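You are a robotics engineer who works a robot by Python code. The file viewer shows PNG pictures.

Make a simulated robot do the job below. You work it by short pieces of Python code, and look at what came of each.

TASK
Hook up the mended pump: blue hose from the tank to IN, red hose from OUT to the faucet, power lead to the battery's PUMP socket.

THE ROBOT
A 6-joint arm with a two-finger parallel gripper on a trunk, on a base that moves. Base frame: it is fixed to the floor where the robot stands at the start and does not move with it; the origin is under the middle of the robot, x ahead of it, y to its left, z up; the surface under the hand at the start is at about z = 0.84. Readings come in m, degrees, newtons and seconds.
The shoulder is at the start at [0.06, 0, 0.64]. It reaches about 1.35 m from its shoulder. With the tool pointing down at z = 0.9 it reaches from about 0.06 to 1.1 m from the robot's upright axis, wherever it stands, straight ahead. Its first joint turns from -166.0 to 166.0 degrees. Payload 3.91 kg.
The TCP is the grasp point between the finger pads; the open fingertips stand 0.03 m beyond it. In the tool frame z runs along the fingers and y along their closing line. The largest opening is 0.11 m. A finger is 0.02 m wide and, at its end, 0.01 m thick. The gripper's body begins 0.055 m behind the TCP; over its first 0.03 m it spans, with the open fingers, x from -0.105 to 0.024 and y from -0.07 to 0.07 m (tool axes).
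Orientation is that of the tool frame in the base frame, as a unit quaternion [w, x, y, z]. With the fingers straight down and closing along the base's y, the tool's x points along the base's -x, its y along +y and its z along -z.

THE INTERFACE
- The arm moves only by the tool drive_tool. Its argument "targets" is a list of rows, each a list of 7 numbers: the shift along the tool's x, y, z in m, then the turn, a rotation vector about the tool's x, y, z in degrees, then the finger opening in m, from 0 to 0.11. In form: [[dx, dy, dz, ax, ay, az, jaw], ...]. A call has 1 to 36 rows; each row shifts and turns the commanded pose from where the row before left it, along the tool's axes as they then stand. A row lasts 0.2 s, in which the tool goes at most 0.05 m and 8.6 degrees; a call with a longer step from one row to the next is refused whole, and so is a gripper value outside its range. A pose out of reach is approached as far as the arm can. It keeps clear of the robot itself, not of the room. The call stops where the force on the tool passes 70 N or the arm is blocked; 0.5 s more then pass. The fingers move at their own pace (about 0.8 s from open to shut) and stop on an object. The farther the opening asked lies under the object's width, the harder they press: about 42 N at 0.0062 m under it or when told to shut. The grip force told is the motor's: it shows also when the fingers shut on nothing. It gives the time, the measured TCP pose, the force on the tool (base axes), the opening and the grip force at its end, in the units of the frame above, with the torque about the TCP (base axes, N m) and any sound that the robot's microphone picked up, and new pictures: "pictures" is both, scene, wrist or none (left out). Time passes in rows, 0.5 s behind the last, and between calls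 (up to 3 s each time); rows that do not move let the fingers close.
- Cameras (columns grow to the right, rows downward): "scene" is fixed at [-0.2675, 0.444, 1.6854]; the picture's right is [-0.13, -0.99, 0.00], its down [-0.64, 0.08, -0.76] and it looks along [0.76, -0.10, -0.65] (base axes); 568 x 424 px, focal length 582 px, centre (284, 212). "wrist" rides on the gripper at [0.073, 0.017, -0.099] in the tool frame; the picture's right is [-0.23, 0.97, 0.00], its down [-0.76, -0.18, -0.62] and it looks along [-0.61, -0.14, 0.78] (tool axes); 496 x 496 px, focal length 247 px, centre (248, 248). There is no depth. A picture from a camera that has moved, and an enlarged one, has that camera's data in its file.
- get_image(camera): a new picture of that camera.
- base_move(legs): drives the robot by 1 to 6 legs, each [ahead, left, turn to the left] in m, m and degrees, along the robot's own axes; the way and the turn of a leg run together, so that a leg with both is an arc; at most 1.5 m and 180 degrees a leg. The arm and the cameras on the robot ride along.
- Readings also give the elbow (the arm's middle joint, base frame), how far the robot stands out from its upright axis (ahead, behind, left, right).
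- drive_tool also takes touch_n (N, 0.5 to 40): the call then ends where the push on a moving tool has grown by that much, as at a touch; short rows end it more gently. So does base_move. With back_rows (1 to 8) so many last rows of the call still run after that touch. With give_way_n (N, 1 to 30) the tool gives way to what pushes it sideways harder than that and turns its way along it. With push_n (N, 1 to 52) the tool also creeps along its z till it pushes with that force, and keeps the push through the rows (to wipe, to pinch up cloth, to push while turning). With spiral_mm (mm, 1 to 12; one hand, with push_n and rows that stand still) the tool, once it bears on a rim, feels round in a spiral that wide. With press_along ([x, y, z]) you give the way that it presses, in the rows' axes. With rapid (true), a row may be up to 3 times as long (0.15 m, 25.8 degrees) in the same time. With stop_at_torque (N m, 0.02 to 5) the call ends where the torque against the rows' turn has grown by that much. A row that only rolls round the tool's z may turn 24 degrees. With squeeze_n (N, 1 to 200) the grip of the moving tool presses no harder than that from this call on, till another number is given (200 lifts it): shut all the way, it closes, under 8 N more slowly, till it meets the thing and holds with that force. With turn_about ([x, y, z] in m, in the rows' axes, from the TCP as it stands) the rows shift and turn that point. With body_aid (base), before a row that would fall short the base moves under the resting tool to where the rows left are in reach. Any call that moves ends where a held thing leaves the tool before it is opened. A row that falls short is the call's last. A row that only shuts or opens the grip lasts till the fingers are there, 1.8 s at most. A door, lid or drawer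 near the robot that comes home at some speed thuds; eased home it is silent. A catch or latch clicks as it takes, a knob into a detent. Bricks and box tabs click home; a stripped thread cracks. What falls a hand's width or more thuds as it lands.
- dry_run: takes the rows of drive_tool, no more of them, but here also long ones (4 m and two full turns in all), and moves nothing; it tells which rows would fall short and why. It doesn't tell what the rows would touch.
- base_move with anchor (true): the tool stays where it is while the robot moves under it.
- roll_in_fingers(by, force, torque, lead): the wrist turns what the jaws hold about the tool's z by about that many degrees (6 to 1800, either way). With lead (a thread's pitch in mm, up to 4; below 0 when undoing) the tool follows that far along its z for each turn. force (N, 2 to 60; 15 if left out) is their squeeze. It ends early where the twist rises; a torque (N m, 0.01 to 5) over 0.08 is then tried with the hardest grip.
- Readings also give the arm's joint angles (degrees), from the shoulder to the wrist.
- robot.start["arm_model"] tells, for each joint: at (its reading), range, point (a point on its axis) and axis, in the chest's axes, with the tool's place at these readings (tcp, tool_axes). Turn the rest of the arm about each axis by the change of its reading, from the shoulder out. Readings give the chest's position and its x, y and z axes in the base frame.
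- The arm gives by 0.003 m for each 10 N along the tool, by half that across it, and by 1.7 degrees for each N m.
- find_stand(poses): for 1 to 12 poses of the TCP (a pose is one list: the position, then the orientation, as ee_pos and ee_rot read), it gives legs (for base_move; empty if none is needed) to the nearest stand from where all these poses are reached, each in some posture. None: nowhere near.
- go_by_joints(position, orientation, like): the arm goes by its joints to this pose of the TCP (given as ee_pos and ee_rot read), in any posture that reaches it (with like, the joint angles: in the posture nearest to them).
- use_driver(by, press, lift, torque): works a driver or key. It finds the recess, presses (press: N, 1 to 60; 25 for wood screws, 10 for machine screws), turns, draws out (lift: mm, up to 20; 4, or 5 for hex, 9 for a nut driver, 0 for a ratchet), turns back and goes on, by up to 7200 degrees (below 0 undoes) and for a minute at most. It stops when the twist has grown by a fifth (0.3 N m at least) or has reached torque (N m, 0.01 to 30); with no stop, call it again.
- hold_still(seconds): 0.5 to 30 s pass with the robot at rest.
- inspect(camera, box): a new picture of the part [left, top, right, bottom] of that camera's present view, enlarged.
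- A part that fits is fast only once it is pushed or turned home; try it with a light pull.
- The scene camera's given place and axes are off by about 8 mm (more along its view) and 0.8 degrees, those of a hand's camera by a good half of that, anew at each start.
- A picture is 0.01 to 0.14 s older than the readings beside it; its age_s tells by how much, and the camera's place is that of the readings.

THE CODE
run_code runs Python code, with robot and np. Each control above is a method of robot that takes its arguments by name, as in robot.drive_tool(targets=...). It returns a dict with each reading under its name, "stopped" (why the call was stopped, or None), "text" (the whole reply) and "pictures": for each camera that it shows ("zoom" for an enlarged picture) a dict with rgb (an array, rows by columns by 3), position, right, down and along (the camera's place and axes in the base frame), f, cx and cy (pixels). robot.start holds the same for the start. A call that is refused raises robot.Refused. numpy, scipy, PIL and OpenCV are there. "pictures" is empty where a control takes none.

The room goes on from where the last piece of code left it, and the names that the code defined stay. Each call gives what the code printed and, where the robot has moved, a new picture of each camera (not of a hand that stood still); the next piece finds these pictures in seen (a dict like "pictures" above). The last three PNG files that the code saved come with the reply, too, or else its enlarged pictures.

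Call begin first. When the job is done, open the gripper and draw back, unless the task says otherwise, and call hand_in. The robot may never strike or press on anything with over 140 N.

Request:
begin()

```text
The code runs in /workdir/runs/start0.
t: 0.0
ee_pos: [0.5906, 0.0669, 1.1553]
ee_rot: [0.0, 0.0, 1.0, 0.0]
ft_force: [0.3, 0.0, 0.0]
wrist_torque: [0.02, 0.02, -0.05]
width: 0.1099
gripper_force: 0.1
joint angles: [-7.2, -4.8, 0.0, 86.2, 0.0, 98.4, 7.2]
elbow: [0.0572, -0.0013, 1.236]
robot x, y, heading: [0.0008, -0.0003, -0.2]
stands out: [0.709, 0.305, 0.305, 0.305]
chest position: [0.0614, -0.0018, 0.6403]
chest axes: [[1.0, 0.0, -0.0026], [0.0, 1.0, -0.0002], [0.0026, 0.0002, 1.0]]
at 0 s; pictures: scene, wrist
```

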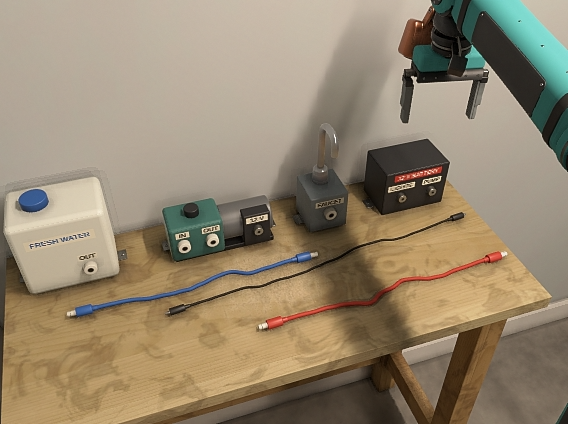

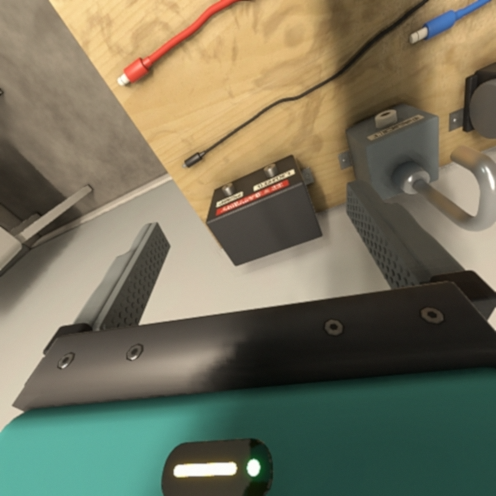

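```python
import json
print({k:v for k,v in robot.start.items() if k not in('pictures',)})
for c,p in robot.start['pictures'].items():
    print(c,{k:v for k,v in p.items() if k!='rgb'})
r1=robot.inspect(camera='scene',box=[0,160,190,340])
r2=robot.inspect(camera='scene',box=[150,170,330,340])
r3=robot.inspect(camera='scene',box=[290,110,520,290])
print(r1['text'])
```

```text
{'stopped': None, 'text': 't: 0.0\nee_pos: [0.5906, 0.0669, 1.1553]\nee_rot: [0.0, 0.0, 1.0, 0.0]\nft_force: [0.3, 0.0, 0.0]\nwrist_torque: [0.02, 0.02, -0.05]\nwidth: 0.1099\ngripper_force: 0.1\njoint angles: [-7.2, -4.8, 0.0, 86.2, 0.0, 98.4, 7.2]\nelbow: [0.0572, -0.0013, 1.236]\nrobot x, y, heading: [0.0008, -0.0003, -0.2]\nstands out: [0.709, 0.305, 0.305, 0.305]\nchest position: [0.0614, -0.0018, 0.6403]\nchest axes: [[1.0, 0.0, -0.0026], [0.0, 1.0, -0.0002], [0.0026, 0.0002, 1.0]]', 't': 0.0, 'ee_pos': [0.5906, 0.0669, 1.1553], 'ee_rot': [0.0, 0.0, 1.0, 0.0], 'ft_force': [0.3, 0.0, 0.0], 'wrist_torque': [0.02, 0.02, -0.05], 'width': 0.1099, 'gripper_force': 0.1, 'joint angles': [-7.2, -4.8, 0.0, 86.2, 0.0, 98.4, 7.2], 'elbow': [0.0572, -0.0013, 1.236], 'robot x, y, heading': [0.0008, -0.0003, -0.2], 'stands out': [0.709, 0.305, 0.305, 0.305], 'chest position': [0.0614, -0.0018, 0.6403], 'chest axes': [[1.0, 0.0, -0.0026], [0.0, 1.0, -0.0002], [0.0026, 0.0002, 1.0]], 'arm_model': {'at': [-7.19, -4.78, 0.0, 86.24, -0.01, 98.44, 7.2], 'range': [[-164.0, 164.0], [-84.0, 118.0], [0.0, 0.0], [2.0, 147.0], [-164.0, 164.0], [-115.0, 115.0], [-172.0, 172.0]], 'point': [[-0.0013, -0.0001, -0.1493], [-0.0016, -0.0001, 0.0007], [-0.0168, -0.002, 0.1779], [-0.0065, -0.0007, 0.5953], [0.1583, 0.0201, 0.6674], [0.5233, 0.0662, 0.7236], [0.5236, 0.0662, 0.6536]], 'axis': [[0.0026, 0.0002, -1.0], [-0.1252,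 0.9921, -0.0001], [0.0, 0.0, 0.0], [-0.1252, 0.9921, -0.0001], [0.9808, 0.1238, 0.151], [-0.1252, 0.9921, -0.0003], [0.0043, 0.0002, -1.0]], 'slides': [False, False, False, False, False, False, False], 'tcp': [0.5242, 0.0662, 0.5186], 'tool_axes': [[-1.0, 0.0002, -0.0043], [0.0002, 1.0, 0.0002], [0.0043, 0.0002, -1.0]]}}
scene {'position': array([-0.2675,  0.444 ,  1.6854]), 'right': array([-0.1252, -0.9921,  0.    ]), 'down': array([-0.6425,  0.0811, -0.7619]), 'along': array([ 0.7559, -0.0954, -0.6476]), 'f': 582.5, 'cx': 284.0, 'cy': 212.0, 'age_s': 0.073}
wrist {'position': array([0.5173, 0.084 , 1.2532]), 'right': array([2.277e-01, 9.737e-01, 1.000e-04]), 'down': array([ 0.7614, -0.1781,  0.6233]), 'along': array([ 0.6069, -0.1419, -0.782 ]), 'f': 246.9, 'cx': 248.0, 'cy': 248.0, 'age_s': 0.091}
2.36 times; it has an f, cx and cy of its own
at 0 s; pictures: 002_zoom.png, 003_zoom.png, 004_zoom.png
```

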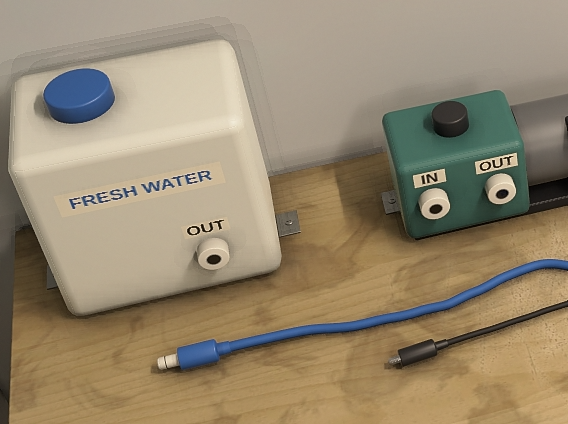

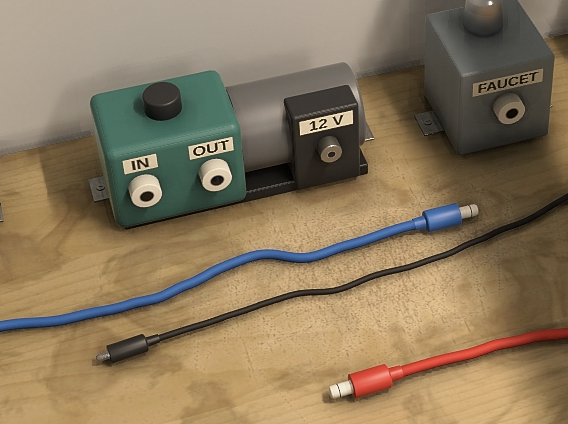

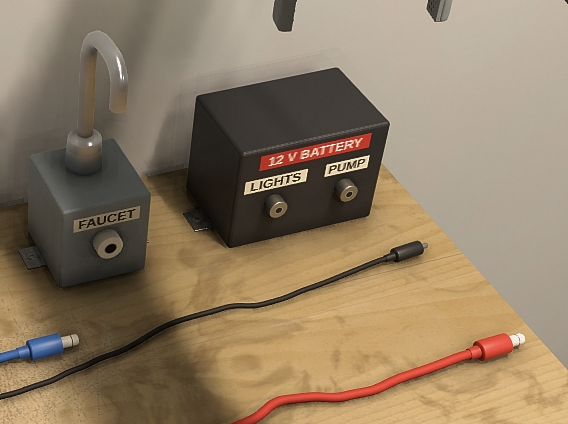

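```python
from scipy.spatial.transform import Rotation as Rot
from PIL import Image, ImageDraw
import cv2
np.set_printoptions(precision=4,suppress=True,linewidth=150)
def ray(p,u,v):
    d=np.array(p['along'])+np.array(p['right'])*(u-p['cx'])/p['f']+np.array(p['down'])*(v-p['cy'])/p['f']
    return np.array(p['position']),d/np.linalg.norm(d)
def onz(p,u,v,z):
    o,d=ray(p,u,v); return o+d*(z-o[2])/d[2]
def proj(p,X):
    d=np.array(X)-p['position']; a=d@p['along']
    return np.array([p['cx']+p['f']*(d@p['right'])/a,p['cy']+p['f']*(d@p['down'])/a])
def tri(obs):
    A=np.zeros((3,3));b=np.zeros(3)
    for p,u,v in obs:
        o,d=ray(p,u,v);M=np.eye(3)-np.outer(d,d);A+=M;b+=M@o
    X=np.linalg.solve(A,b)
    return X,[np.round(proj(p,X)-[u,v],1).tolist() for p,u,v in obs]
S0=robot.start['pictures']['scene'];W0=robot.start['pictures']['wrist']
for n,(u,v) in dict(blueL_tip=(67,315),blueL_back=(92,309),blueR_tip=(318,254),blueR_back=(297,259),blkL_tip=(167,313),blkL_back=(186,307),blkR_tip=(464,215),blkR_back=(448,220),redL_tip=(258,328),redL_back=(282,321),redR_tip=(507,253),redR_back=(486,260)).items():
    print(n,onz(S0,u,v,0.848))
for n,(u,v) in dict(tankL=(30,294),tankR=(119,274),pumpL=(175,261),pumpR=(273,239),fauL=(314,231),fauR=(347,224),batL=(385,215),batR=(441,201),tabR=(551,299),tabBackR=(447,181),tabfront=(50,420)).items():
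    print(n,onz(S0,u,v,0.84))
r=robot.inspect(camera='scene',box=[380,0,520,130])
```

```text
blueL_tip [0.4699 0.7528 0.848 ]
blueL_back [0.4788 0.709  0.848 ]
blueR_tip [0.5696 0.2682 0.848 ]
blueR_back [0.5607 0.3129 0.848 ]
blkL_tip [0.4517 0.5707 0.848 ]
blkL_back [0.4618 0.5359 0.848 ]
blkR_tip [ 0.6501 -0.0721  0.848 ]
blkR_back [ 0.6383 -0.0314  0.848 ]
redL_tip [0.3962 0.4074 0.848 ]
redL_back [0.4066 0.3626 0.848 ]
redR_tip [ 0.5239 -0.1167  0.848 ]
redR_back [ 0.51   -0.0661  0.848 ]
tankL [0.5389 0.8344 0.84  ]
tankR [0.5713 0.6694 0.84  ]
pumpL [0.594  0.5593 0.84  ]
pumpR [0.6343 0.3537 0.84  ]
fauL [0.6484 0.2632 0.84  ]
fauR [0.6618 0.1878 0.84  ]
batL [0.6809 0.0975 0.84  ]
batR [ 0.7128 -0.0424  0.84  ]
tabR [ 0.4015 -0.1534  0.84  ]
tabBackR [ 0.784  -0.0815  0.84  ]
tabfront [0.2627 0.7493 0.84  ]
at 0 s; pictures: 005_zoom.png
```

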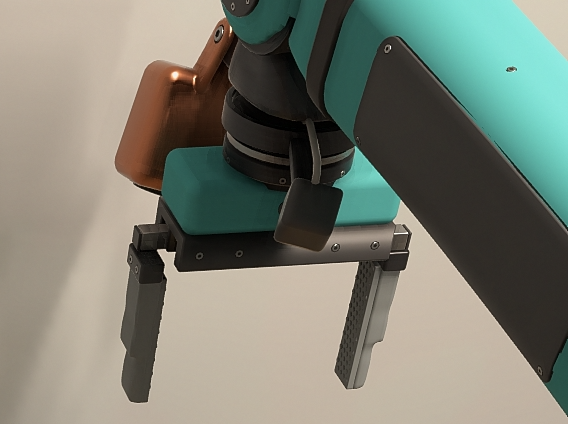

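```python
def q2R(q): return Rot.from_quat([q[1],q[2],q[3],q[0]]).as_matrix()
def R2q(R):
    q=Rot.from_matrix(R).as_quat(); return [q[3],q[0],q[1],q[2]]
RD=q2R([0,0,1,0])
def Rz(a): return Rot.from_euler('z',a,degrees=True).as_matrix()
def Ry(a): return Rot.from_euler('y',a,degrees=True).as_matrix()
def Rx(a): return Rot.from_euler('x',a,degrees=True).as_matrix()
def ori(yaw,tilt=0,roll=0):
    # fingers lean toward heading 'yaw' by 'tilt'
    return Rz(yaw)@Rx(roll)@Ry(-tilt)@RD
class St: pass
st=St(); st.last=robot.start; st.jaw=0.11
st.p=np.array(robot.start['ee_pos']); st.R=q2R(robot.start['ee_rot'])
def upd(r):
    st.last=r; st.p=np.array(r['ee_pos']); st.R=q2R(r['ee_rot']); return r
def ypr(R):
    M=R@RD.T
    e=Rot.from_matrix(M).as_euler('ZXY',degrees=True)
    return np.array([e[0],-e[2],e[1]])
def show(r=None):
    r=r or st.last
    print('t',r['t'],'p',r['ee_pos'],'yaw/tilt/roll',np.round(ypr(q2R(r['ee_rot'])),1),'F',r['ft_force'],'T',r['wrist_torque'],'w',r['width'],'gf',r['gripper_force'],'stop',r['stopped'])
    ex=[l for l in r['text'].split('\n') if l.split(':')[0] not in ('t','ee_pos','ee_rot','ft_force','wrist_torque','width','gripper_force','elbow','robot x, y, heading','stands out','chest position','chest axes','joint angles')]
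    if ex: print('   ',ex)
def mkrows(p0,R0,p1,R1,jaw,step=0.03,astep=6,ease=True):
    p1=np.array(p1,float)
    rv=Rot.from_matrix(R0.T@R1).as_rotvec()
    n=int(max(1,np.ceil(np.linalg.norm(p1-p0)/step),np.ceil(np.degrees(np.linalg.norm(rv))/astep)))
    rows=[];R=R0.copy()
    for i in range(n):
        d=R.T@((p1-p0)/n)
        rows.append([float(x) for x in (*d,*np.degrees(rv/n),jaw)])
        R=R@Rot.from_rotvec(rv/n).as_matrix()
    return rows
def goto(p,R=None,jaw=None,step=0.03,astep=6,verbose=True,**kw):
    if R is None: R=st.R
    if jaw is None: jaw=st.jaw
    st.jaw=jaw
    rows=mkrows(st.p,st.R,p,R,jaw,step,astep)
    for i in range(0,len(rows),36):
        r=upd(robot.drive_tool(targets=rows[i:i+36],**kw))
        if r['stopped']: break
    if verbose: show(r)
    return r
def dry(p,R,p0=None,R0=None):
    rows=mkrows(st.p,st.R,p,R,st.jaw,0.2,30)
    return robot.dry_run(targets=rows)['text']
def pic(cam='wrist'):
    r=robot.get_image(camera=cam); p=r['pictures'][cam]; p['tcp']=st.p.copy(); p['R']=st.R.copy(); return p
def zoom(box,cam='wrist'):
    r=robot.inspect(camera=cam,box=[int(round(b)) for b in box]); p=r['pictures']['zoom']; p['tcp']=st.p.copy(); p['R']=st.R.copy(); return p
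print(tri([(S0,433,192),(W0,227,190)]), tri([(S0,402,199),(W0,270,170)]),tri([(S0,331,215),(W0,384,115)]))
print('bat top',tri([(S0,428,139),(W0,235,265)]),tri([(S0,369,150),(W0,322,235)]))
print('spout',tri([(S0,327,124),(W0,488,200)]))
print(dry([0.45,0.2,1.12],ori(11,0)))
r=goto([0.45,0.2,1.14],ori(11,0))
print(r['text'])
```

```text
(array([0.6652, 0.0109, 0.9107]), [[-3.0, -0.6], [-4.2, -0.9]]) (array([0.65  , 0.081 , 0.9112]), [[-1.8, -0.8], [-2.7, -1.1]]) (array([0.6167, 0.2353, 0.9092]), [[0.1, 0.1], [0.2, 0.1]])
bat top (array([0.7376, 0.0103, 0.9986]), [[-1.7, -0.7], [-2.6, -1.0]]) (array([0.7261, 0.1367, 0.9863]), [[0.2, 0.3], [0.4, 0.4]])
spout (array([0.6485, 0.2424, 1.0953]), [[2.5, 5.3], [11.5, 11.4]])
every row is in reach
t 2.9 p [0.4485, 0.2006, 1.1403] yaw/tilt/roll [10.9  0.2 -0.1] F [0.4, 0.4, -0.1] T [0.0, -0.03, 0.01] w 0.1099 gf 0.1 stop None
    ["joints allow a turn about the tool's z of: [150.0, -180.0]"]
t: 2.9
ee_pos: [0.4485, 0.2006, 1.1403]
ee_rot: [0.002, -0.095, 0.996, -0.001]
ft_force: [0.4, 0.4, -0.1]
wrist_torque: [0.0, -0.03, 0.01]
width: 0.1099
gripper_force: 0.1
joint angles: [-27.4, -14.2, 0.0, 96.3, -0.1, 97.6, 16.6]
elbow: [-0.0291, -0.0478, 1.2263]
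joints allow a turn about the tool's z of: [150.0, -180.0]
robot x, y, heading: [0.0008, -0.0003, -0.2]
stands out: [0.57, 0.305, 0.305, 0.305]
chest position: [0.0609, -0.0017, 0.6404]
chest axes: [[1.0, 0.0, -0.0016], [0.0, 1.0, -0.0004], [0.0016, 0.0004, 1.0]]
at 3 s; pictures: scene, wrist
```

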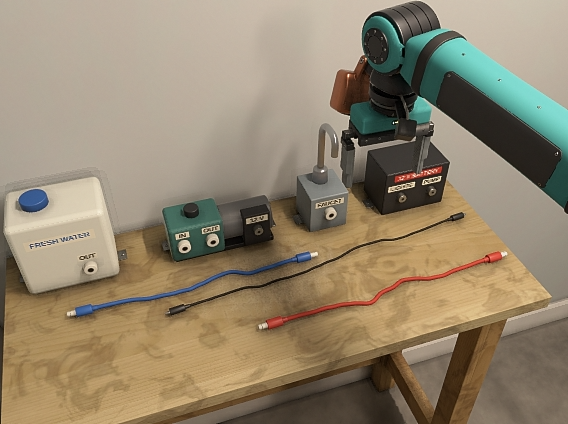

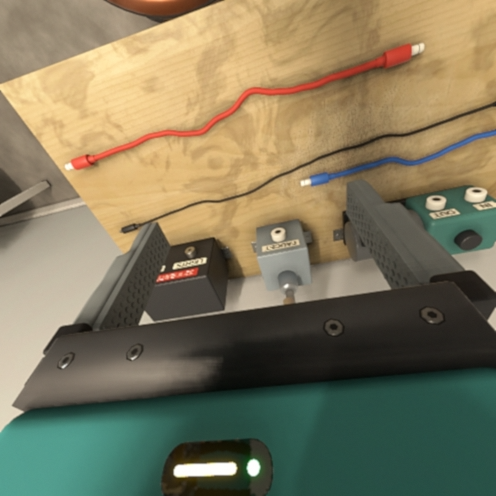

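```python
YAW=11.0
def uw(u,w,z): return Rz(YAW)@np.array([u,w,z])
def touw(p): return Rz(-YAW)@np.array(p)
V={}
V['a']=pic()
goto(uw(0.51,-0.08,1.03),ori(11,15))
V['b']=pic()
goto(uw(0.53,-0.08,0.97),ori(11,20))
V['c']=pic()
def save(p,name,scale=1):
    im=Image.fromarray(p['rgb'])
    if scale!=1: im=im.resize((int(im.width*scale),int(im.height*scale)),Image.LANCZOS)
    im.save(name)
save(V['b'],'b.png');
```

```text
t 4.9 p [0.5167, 0.0156, 1.0309] yaw/tilt/roll [10.9 14.7  0.1] F [-0.8, 0.2, 0.2] T [0.0, -0.03, -0.03] w 0.1099 gf 0.0 stop None
    ["joints allow a turn about the tool's z of: [180.0, -160.0]"]
t 6.0 p [0.5358, 0.0246, 0.969] yaw/tilt/roll [10.9 19.8 -0. ] F [-0.1, 1.2, -0.8] T [-0.01, 0.01, 0.01] w 0.1099 gf 0.0 stop None
    ["joints allow a turn about the tool's z of: [180.0, -160.0]"]
at 6 s; pictures: scene, wrist, b.png
```

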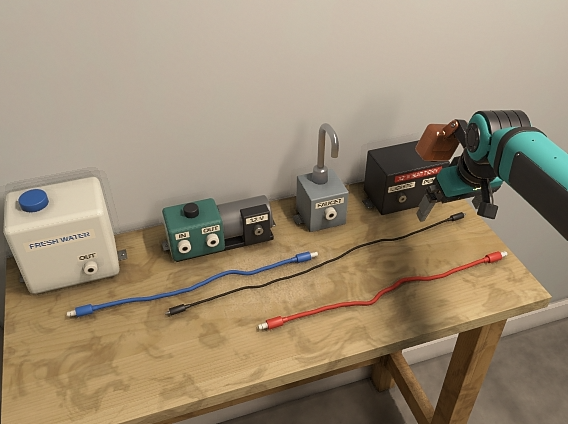

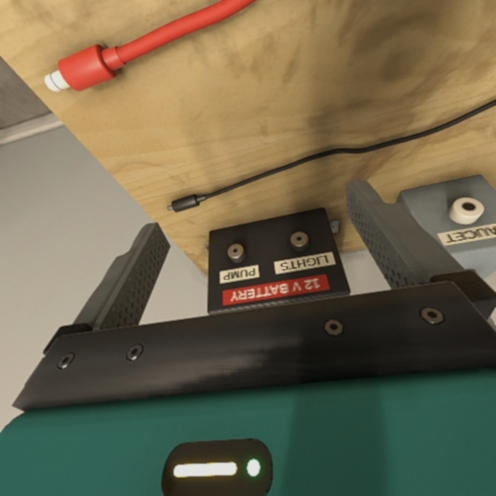

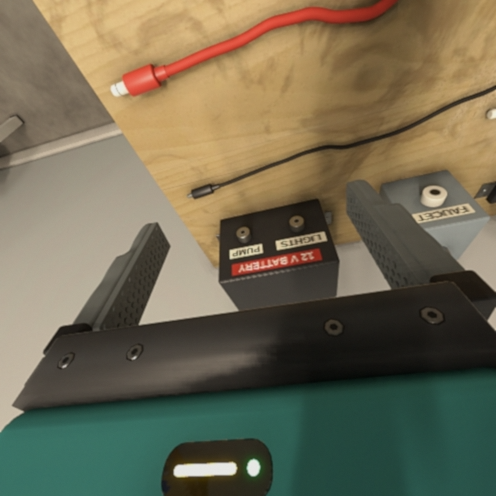

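```python
import time
t0=time.time()
z1=zoom([200,200,324,324]); z2=zoom([150,165,233,248]); z3=zoom([35,20,135,120])
print(time.time()-t0)
for z in (z1,z2,z3): print({k:v for k,v in z.items() if k not in('rgb','R')},z['rgb'].shape)
print({k:v for k,v in V['c'].items() if k not in('rgb',)})
```

```text
1.9298591613769531
{'position': array([0.4318, 0.0223, 1.0359]), 'right': array([0.0247, 0.9969, 0.0754]), 'down': array([ 0.5292, -0.0771,  0.845 ]), 'along': array([ 0.8481,  0.019 , -0.5295]), 'f': 987.5, 'cx': 192.0, 'cy': 192.0, 'age_s': 0.077, 'tcp': array([0.5358, 0.0246, 0.969 ])} (496, 496, 3)
{'position': array([0.4318, 0.0223, 1.0359]), 'right': array([0.0247, 0.9969, 0.0754]), 'down': array([ 0.5292, -0.0771,  0.845 ]), 'along': array([ 0.8481,  0.019 , -0.5295]), 'f': 1475.3, 'cx': 585.6, 'cy': 496.0, 'age_s': 0.077, 'tcp': array([0.5358, 0.0246, 0.969 ])} (496, 496, 3)
{'position': array([0.4318, 0.0223, 1.0359]), 'right': array([0.0247, 0.9969, 0.0754]), 'down': array([ 0.5292, -0.0771,  0.845 ]), 'along': array([ 0.8481,  0.019 , -0.5295]), 'f': 1224.5, 'cx': 1056.5, 'cy': 1130.9, 'age_s': 0.077, 'tcp': array([0.5358, 0.0246, 0.969 ])} (496, 496, 3)
{'position': array([0.4318, 0.0223, 1.0359]), 'right': array([0.0247, 0.9969, 0.0754]), 'down': array([ 0.5292, -0.0771,  0.845 ]), 'along': array([ 0.8481,  0.019 , -0.5295]), 'f': 246.9, 'cx': 248.0, 'cy': 248.0, 'age_s': 0.077, 'tcp': array([0.5358, 0.0246, 0.969 ]), 'R': array([[-0.9239, -0.1898,  0.3323],
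       [-0.1788,  0.9818,  0.0635],
       [-0.3383, -0.0008, -0.941 ]])}
at 6 s; pictures: 015_zoom.png, 016_zoom.png, 017_zoom.png
```

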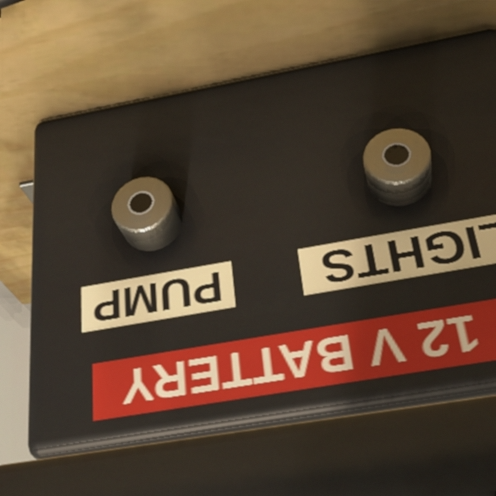

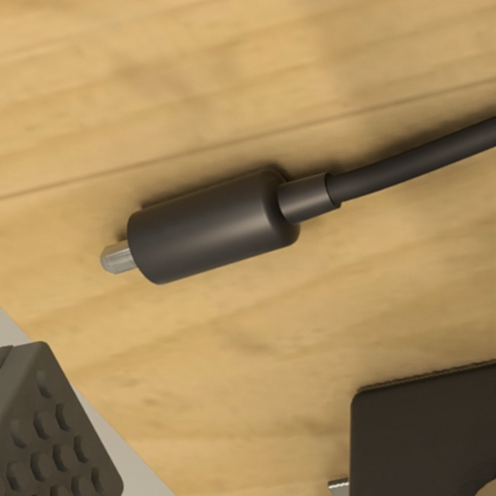

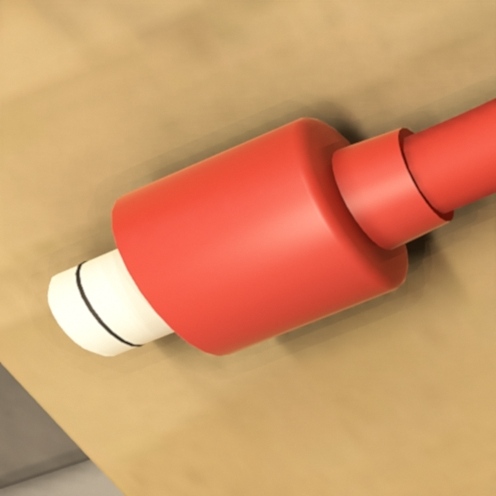

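```python
def hires():
    # 3 x 2 tiles of 165 px -> picture 3.006 times, top 330 rows
    tiles=[[zoom([i*165,j*165,i*165+165,j*165+165]) for i in range(3)] for j in range(2)]
    p=dict(tiles[0][0]); p['rgb']=np.vstack([np.hstack([t['rgb'] for t in row]) for row in tiles]); return p
H={}
H['c']=hires()
print({k:v for k,v in H['c'].items() if k not in('rgb','R')},H['c']['rgb'].shape)
goto(uw(0.51,0.02,0.96),ori(-5,25)); H['d']=hires()
goto(uw(0.51,0.12,0.96),ori(11,25)); H['e']=hires()
goto(uw(0.51,0.25,0.98),ori(25,15)); H['f']=hires()
save(H['d'],'d.png');save(H['e'],'e.png');save(H['f'],'f.png')
```

```text
{'position': array([0.4318, 0.0223, 1.0359]), 'right': array([0.0247, 0.9969, 0.0754]), 'down': array([ 0.5292, -0.0771,  0.845 ]), 'along': array([ 0.8481,  0.019 , -0.5295]), 'f': 742.1, 'cx': 745.5, 'cy': 745.5, 'age_s': 0.077, 'tcp': array([0.5358, 0.0246, 0.969 ])} (992, 1488, 3)
t 7.3 p [0.4945, 0.1181, 0.9605] yaw/tilt/roll [-4.8 25.3  0.1] F [0.0, 0.2, -0.6] T [0.0, 0.03, -0.02] w 0.1099 gf 0.1 stop None
    ["joints allow a turn about the tool's z of: [140.0, -200.0]"]
t 8.5 p [0.4795, 0.2167, 0.9594] yaw/tilt/roll [11.  24.9 -0.1] F [-0.3, -0.7, 0.6] T [-0.02, 0.0, 0.01] w 0.1099 gf 0.1 stop None
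    ["joints allow a turn about the tool's z of: [140.0, -190.0]"]
t 10.1 p [0.4509, 0.3423, 0.9799] yaw/tilt/roll [24.9 15.1 -0. ] F [-0.5, 0.2, -0.1] T [-0.04, 0.0, 0.01] w 0.1099 gf 0.0 stop None
    ["joints allow a turn about the tool's z of: [150.0, -190.0]"]
at 10 s; pictures: scene, wrist, d.png, e.png, f.png
```

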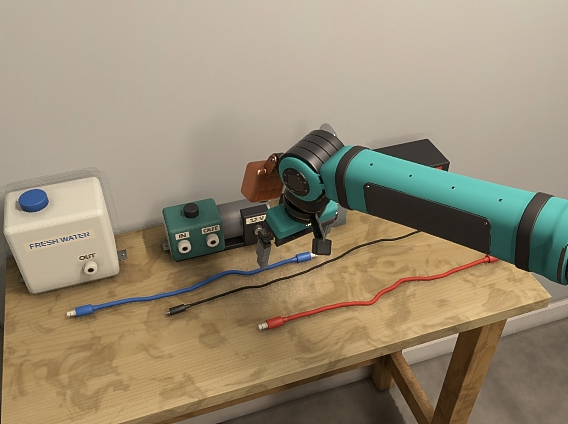

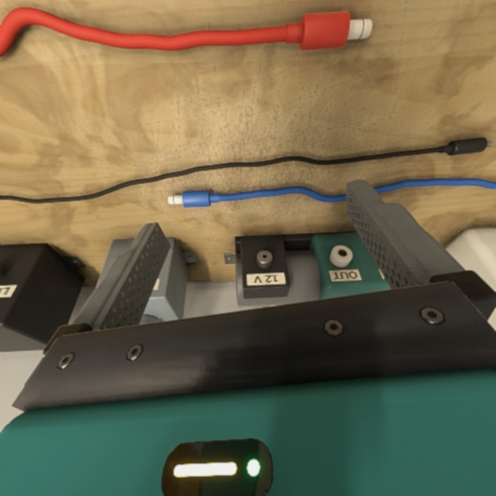

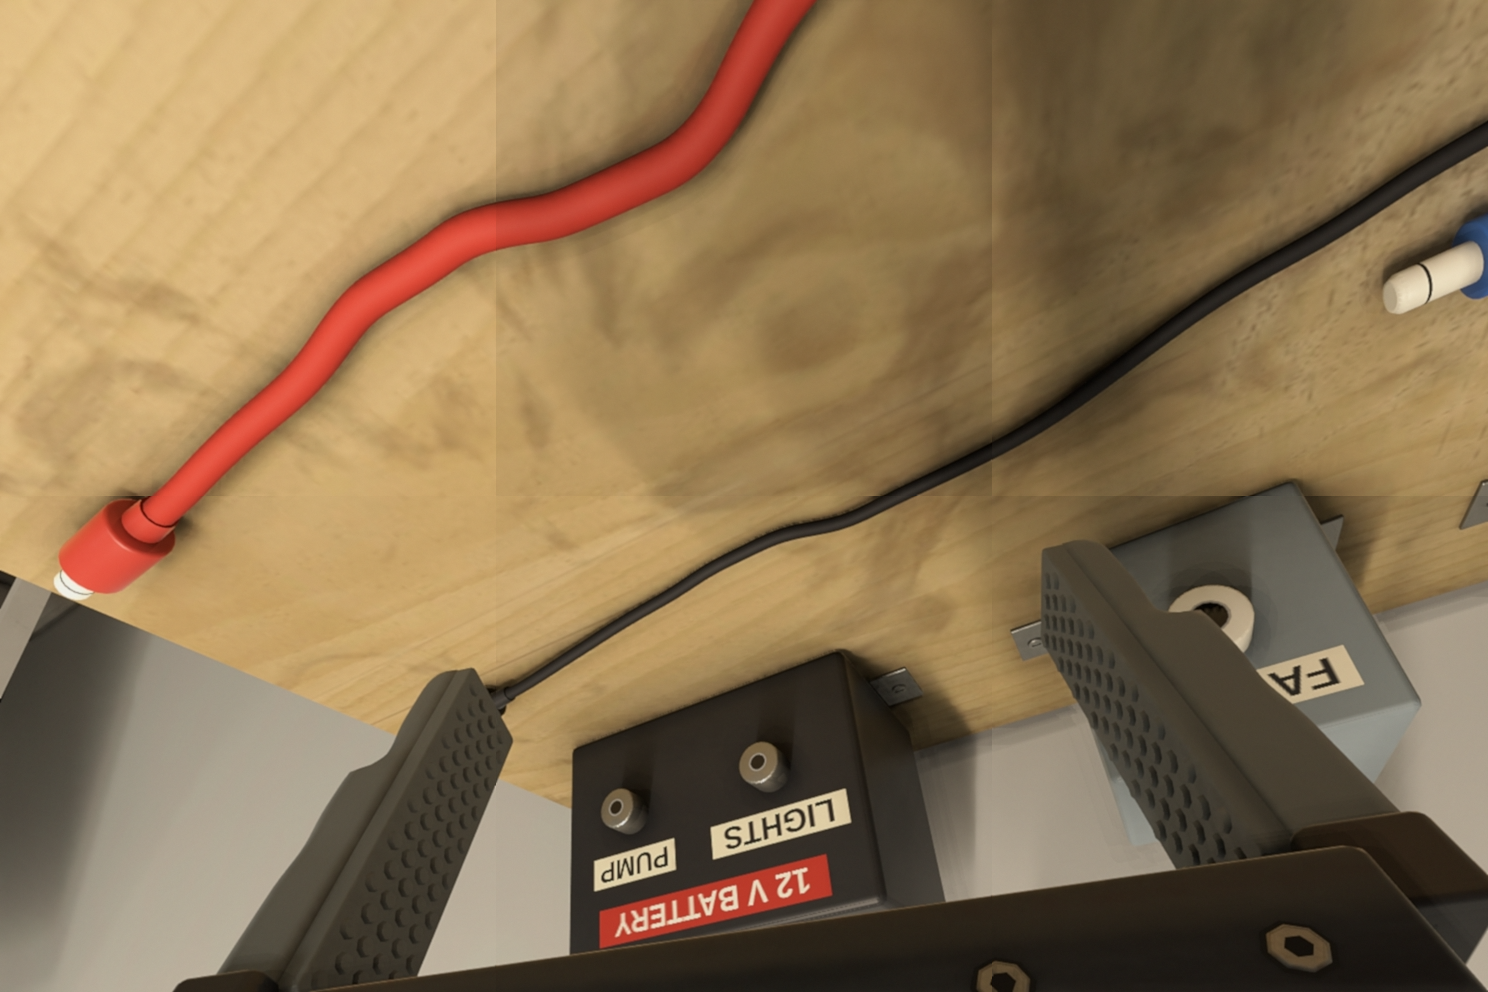

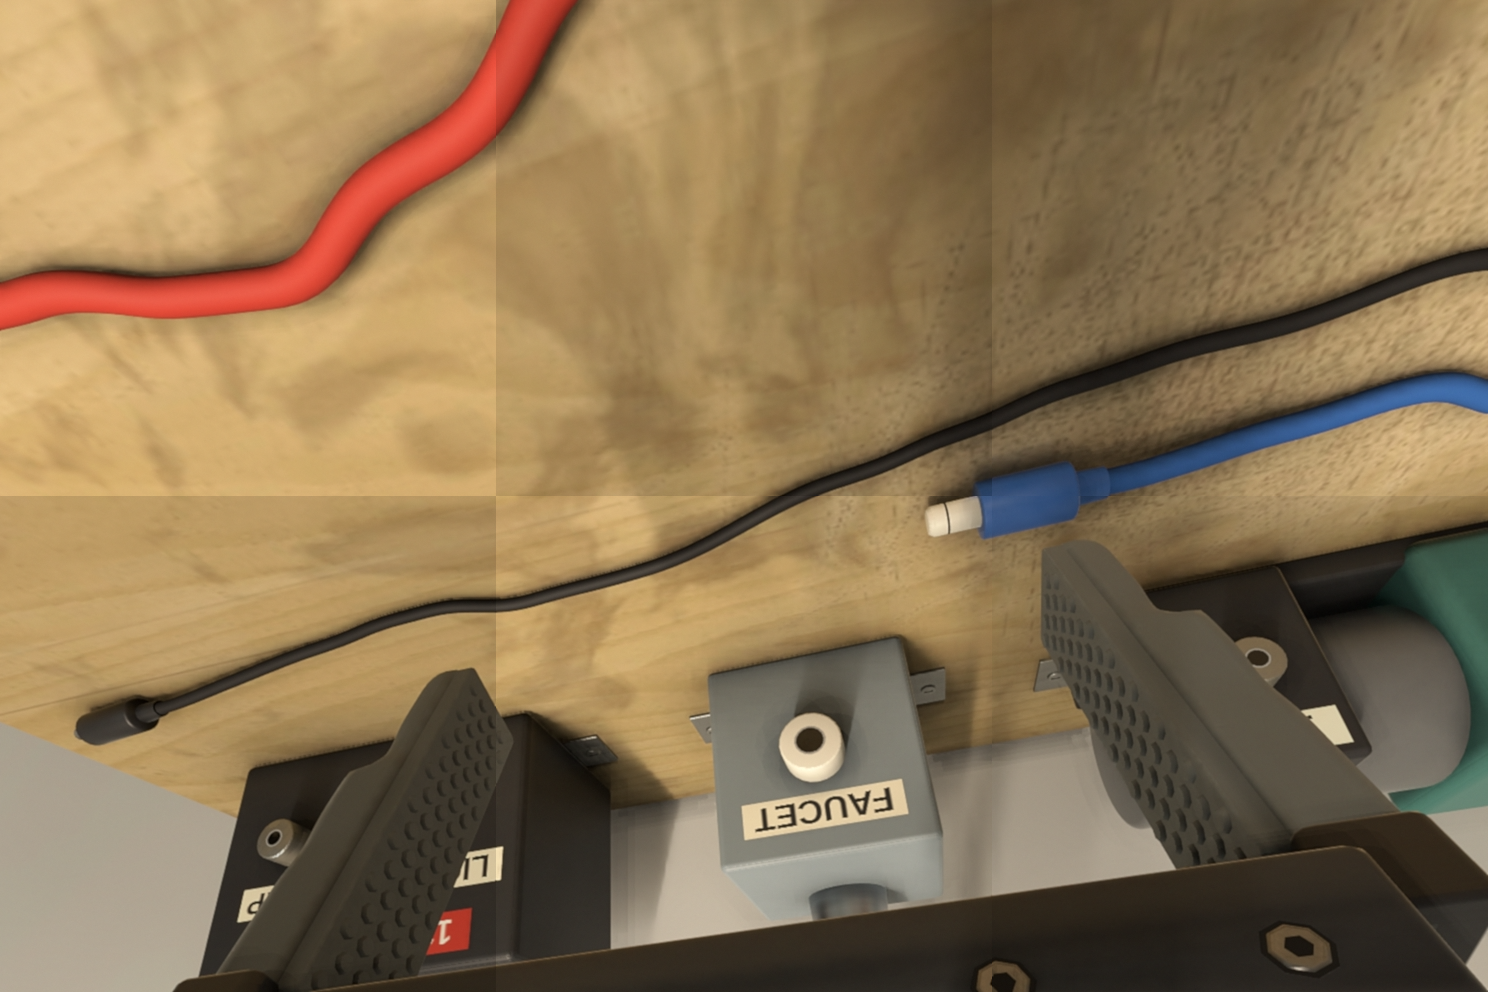

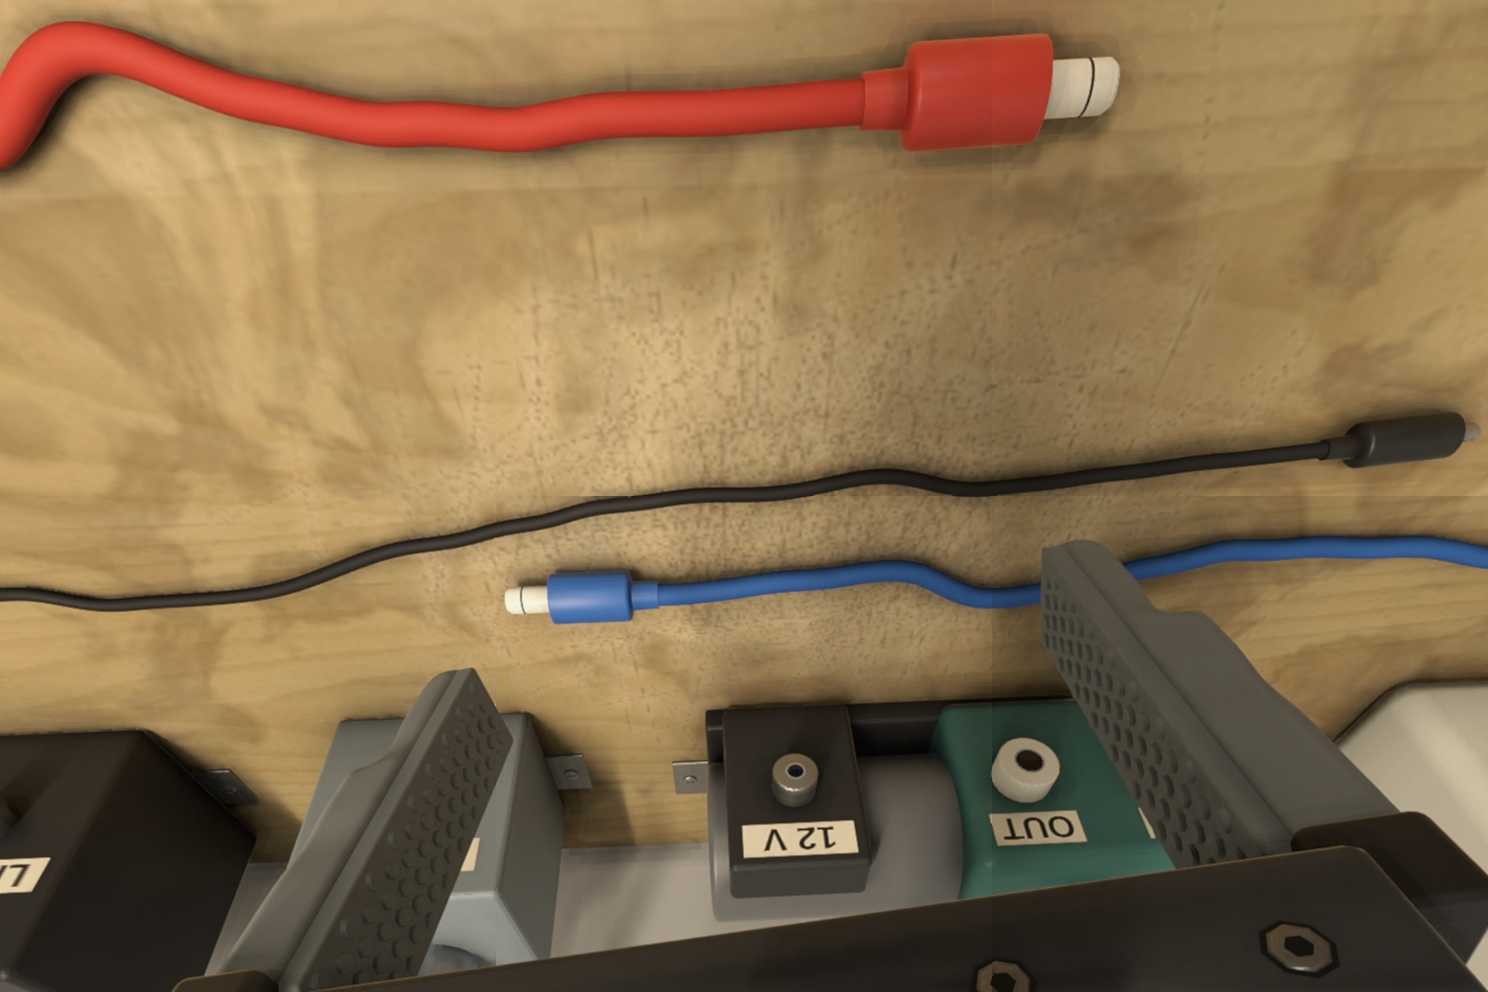

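```python
goto(uw(0.52,0.35,0.95),ori(5,25)); H['g']=hires()
goto(uw(0.50,0.50,0.97),ori(-10,20)); H['h']=hires()
goto(uw(0.50,0.58,0.95),ori(11,30)); H['i']=hires()
save(H['g'],'g.png');save(H['h'],'h.png');save(H['i'],'i.png')
```

```text
t 11.4 p [0.4436, 0.4421, 0.9508] yaw/tilt/roll [ 5.1 24.8 -0.1] F [-0.4, 0.6, -0.8] T [0.0, 0.01, 0.01] w 0.1099 gf 0.0 stop None
    ["joints allow a turn about the tool's z of: [110.0, -230.0]"]
t 13.2 p [0.3954, 0.5839, 0.9701] yaw/tilt/roll [-10.   20.1   0.3] F [-0.2, 0.2, 1.3] T [0.03, 0.02, -0.02] w 0.1099 gf 0.1 stop None
    ["joints allow a turn about the tool's z of: [90.0, -250.0]"]
t 14.6 p [0.3827, 0.6641, 0.9506] yaw/tilt/roll [11.1 30.1 -0.3] F [0.7, 0.6, 0.5] T [0.01, -0.05, 0.02] w 0.1099 gf 0.1 stop None
    ["joints allow a turn about the tool's z of: [100.0, -240.0]"]
at 15 s; pictures: scene, wrist, g.png, h.png, i.png
```

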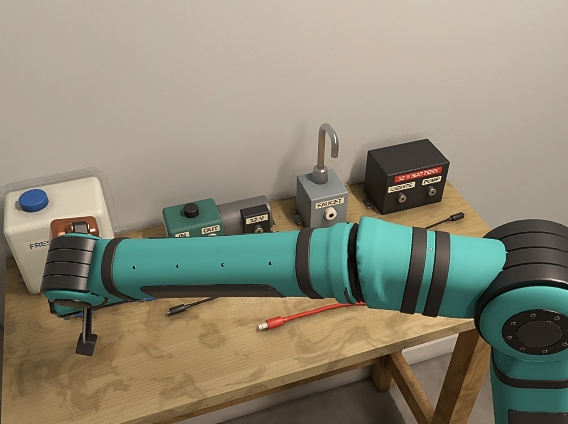

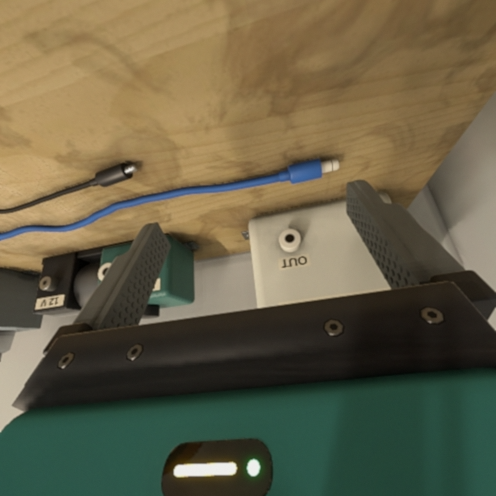

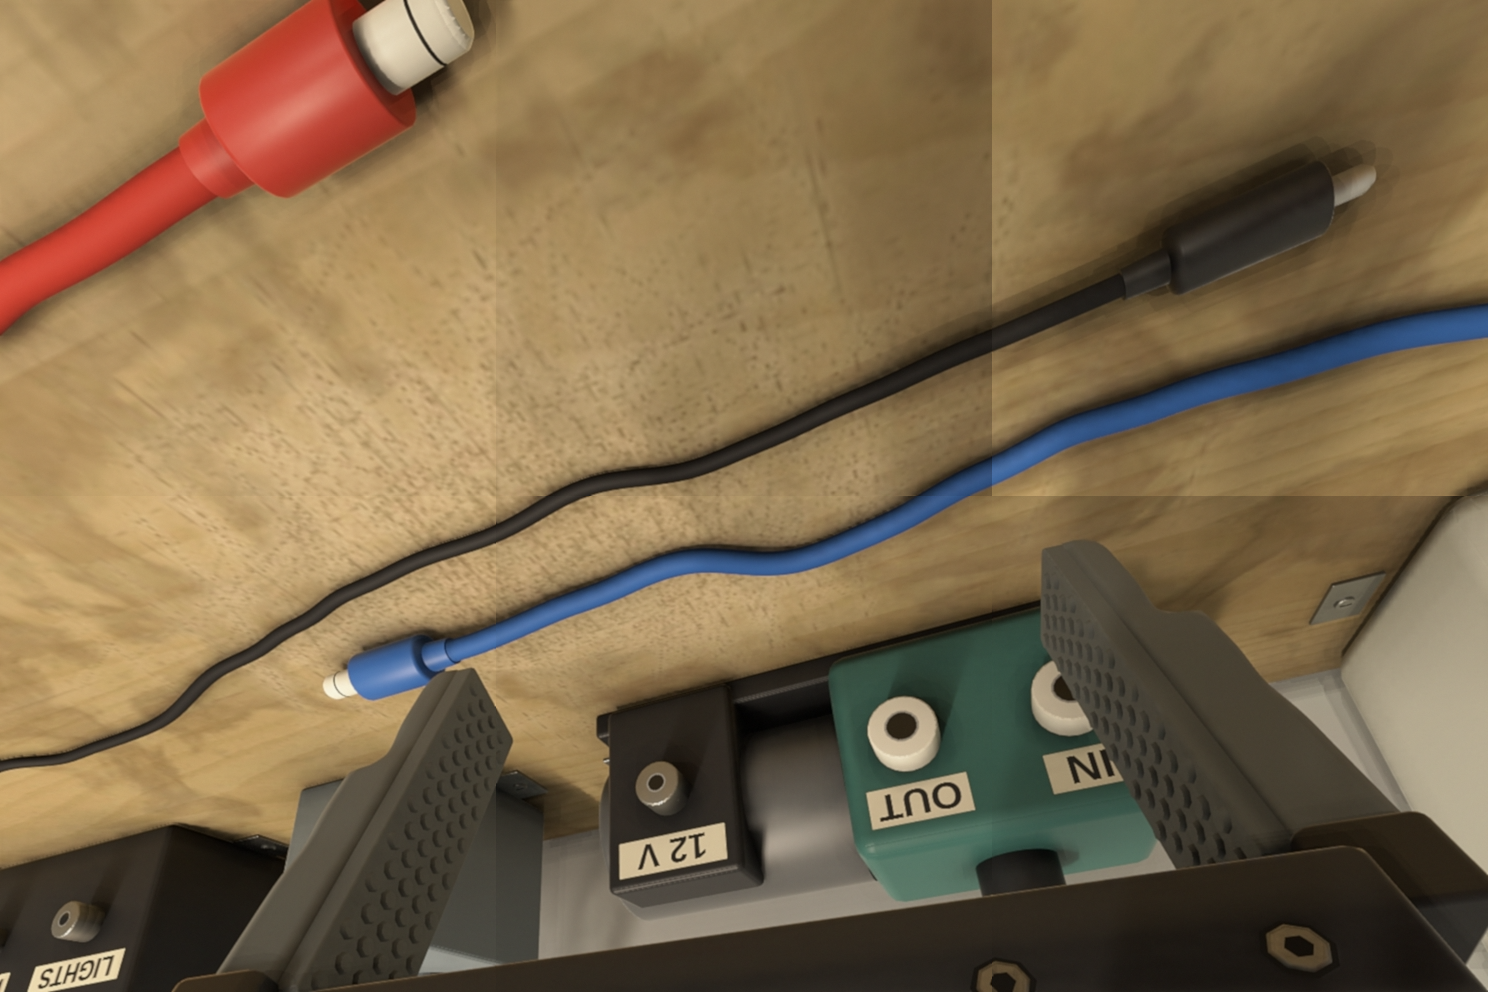

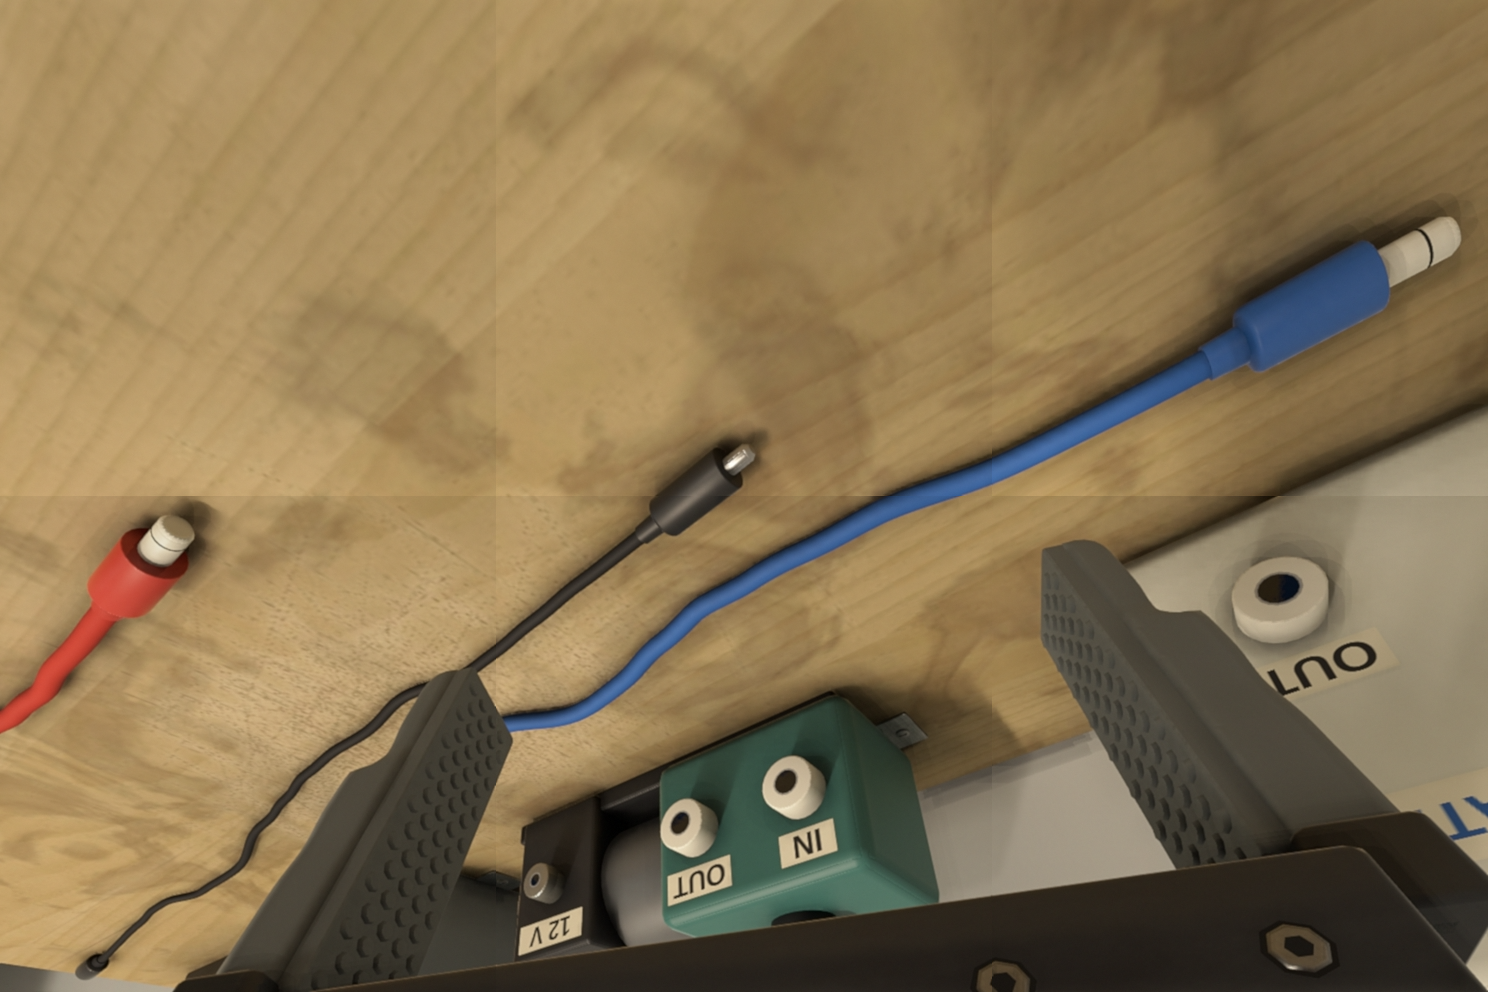

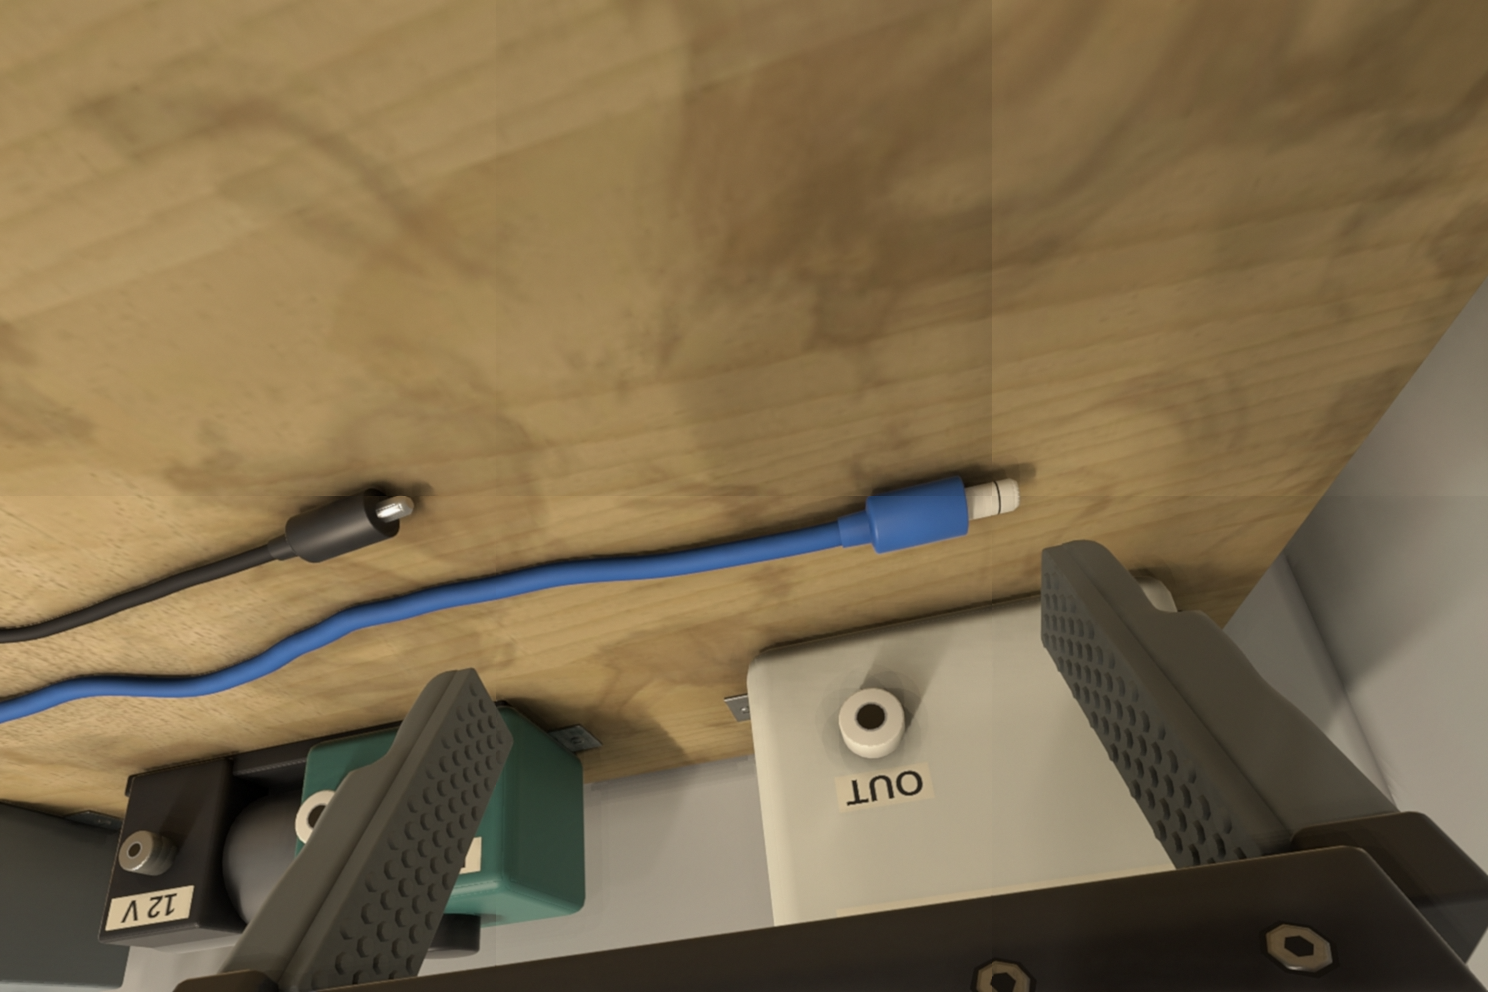

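```python
obs={'PUMP':[('d',616,808),('e',274,839)],
'LIGHTS':[('d',758,762),('g',64,919)],
'FAU':[('e',810,739),('d',1213,617)],
'12V':[('e',1258,658),('f',796,771),('g',656,781),('h',535,880),('i',134,849)],
'OUT':[('f',1028,761),('g',901,725),('h',680,823)],
'IN':[('h',785,781),('g',1066,688)],
'TANK':[('h',1277,588),('i',871,716)]}
for k,o in obs.items():
    X,res=tri([(H[n],u,v) for n,u,v in o]); print(k,X,touw(X),res)
goto(uw(0.48,0.50,1.0),ori(40,10)); H['j']=hires()
print(dry(uw(0.5,0.45,1.0),ori(90,10)))
goto(uw(0.50,0.42,1.0),ori(80,15)); H['k']=hires()
save(H['j'],'j.png');save(H['k'],'k.png')
```

```text
PUMP [0.6871 0.0042 0.882 ] [ 0.6752 -0.1269  0.882 ] [[-0.1, -0.2], [0.0, 0.3]]
LIGHTS [0.6597 0.0816 0.8881] [ 0.6631 -0.0458  0.8881] [[0.2, 0.9], [-0.3, -0.8]]
FAU [0.6229 0.2451 0.889 ] [0.6582 0.1217 0.889 ] [[0.3, 1.7], [-0.7, -1.8]]
12V [0.5873 0.3967 0.8904] [0.6522 0.2773 0.8904] [[-5.3, -0.3], [2.7, 0.8], [2.1, -3.1], [0.9, -0.6], [-4.0, 3.8]]
OUT [0.568  0.4868 0.8912] [0.6504 0.3695 0.8912] [[0.6, 1.4], [-0.7, -2.2], [0.0, 0.5]]
IN [0.5573 0.5406 0.8913] [0.6502 0.4243 0.8913] [[0.4, 2.1], [-0.1, -2.6]]
TANK [0.53   0.7193 0.8852] [0.6575 0.6049 0.8852] [[2.9, 0.9], [-1.8, -1.2]]
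t 16.9 p [0.375, 0.5832, 0.9988] yaw/tilt/roll [39.6 10.   0.3] F [0.4, 0.4, -0.1] T [0.01, 0.02, 0.01] w 0.1099 gf 0.0 stop None
    ["joints allow a turn about the tool's z of: [140.0, -190.0]"]
every row is in reach
t 19.0 p [0.4107, 0.5095, 1.0012] yaw/tilt/roll [80.5 14.8 -0.1] F [0.2, -0.3, -0.3] T [-0.02, 0.03, 0.0] w 0.1099 gf 0.0 stop None
    ["joints allow a turn about the tool's z of: [200.0, -140.0]"]
at 19 s; pictures: scene, wrist, j.png, k.png
```

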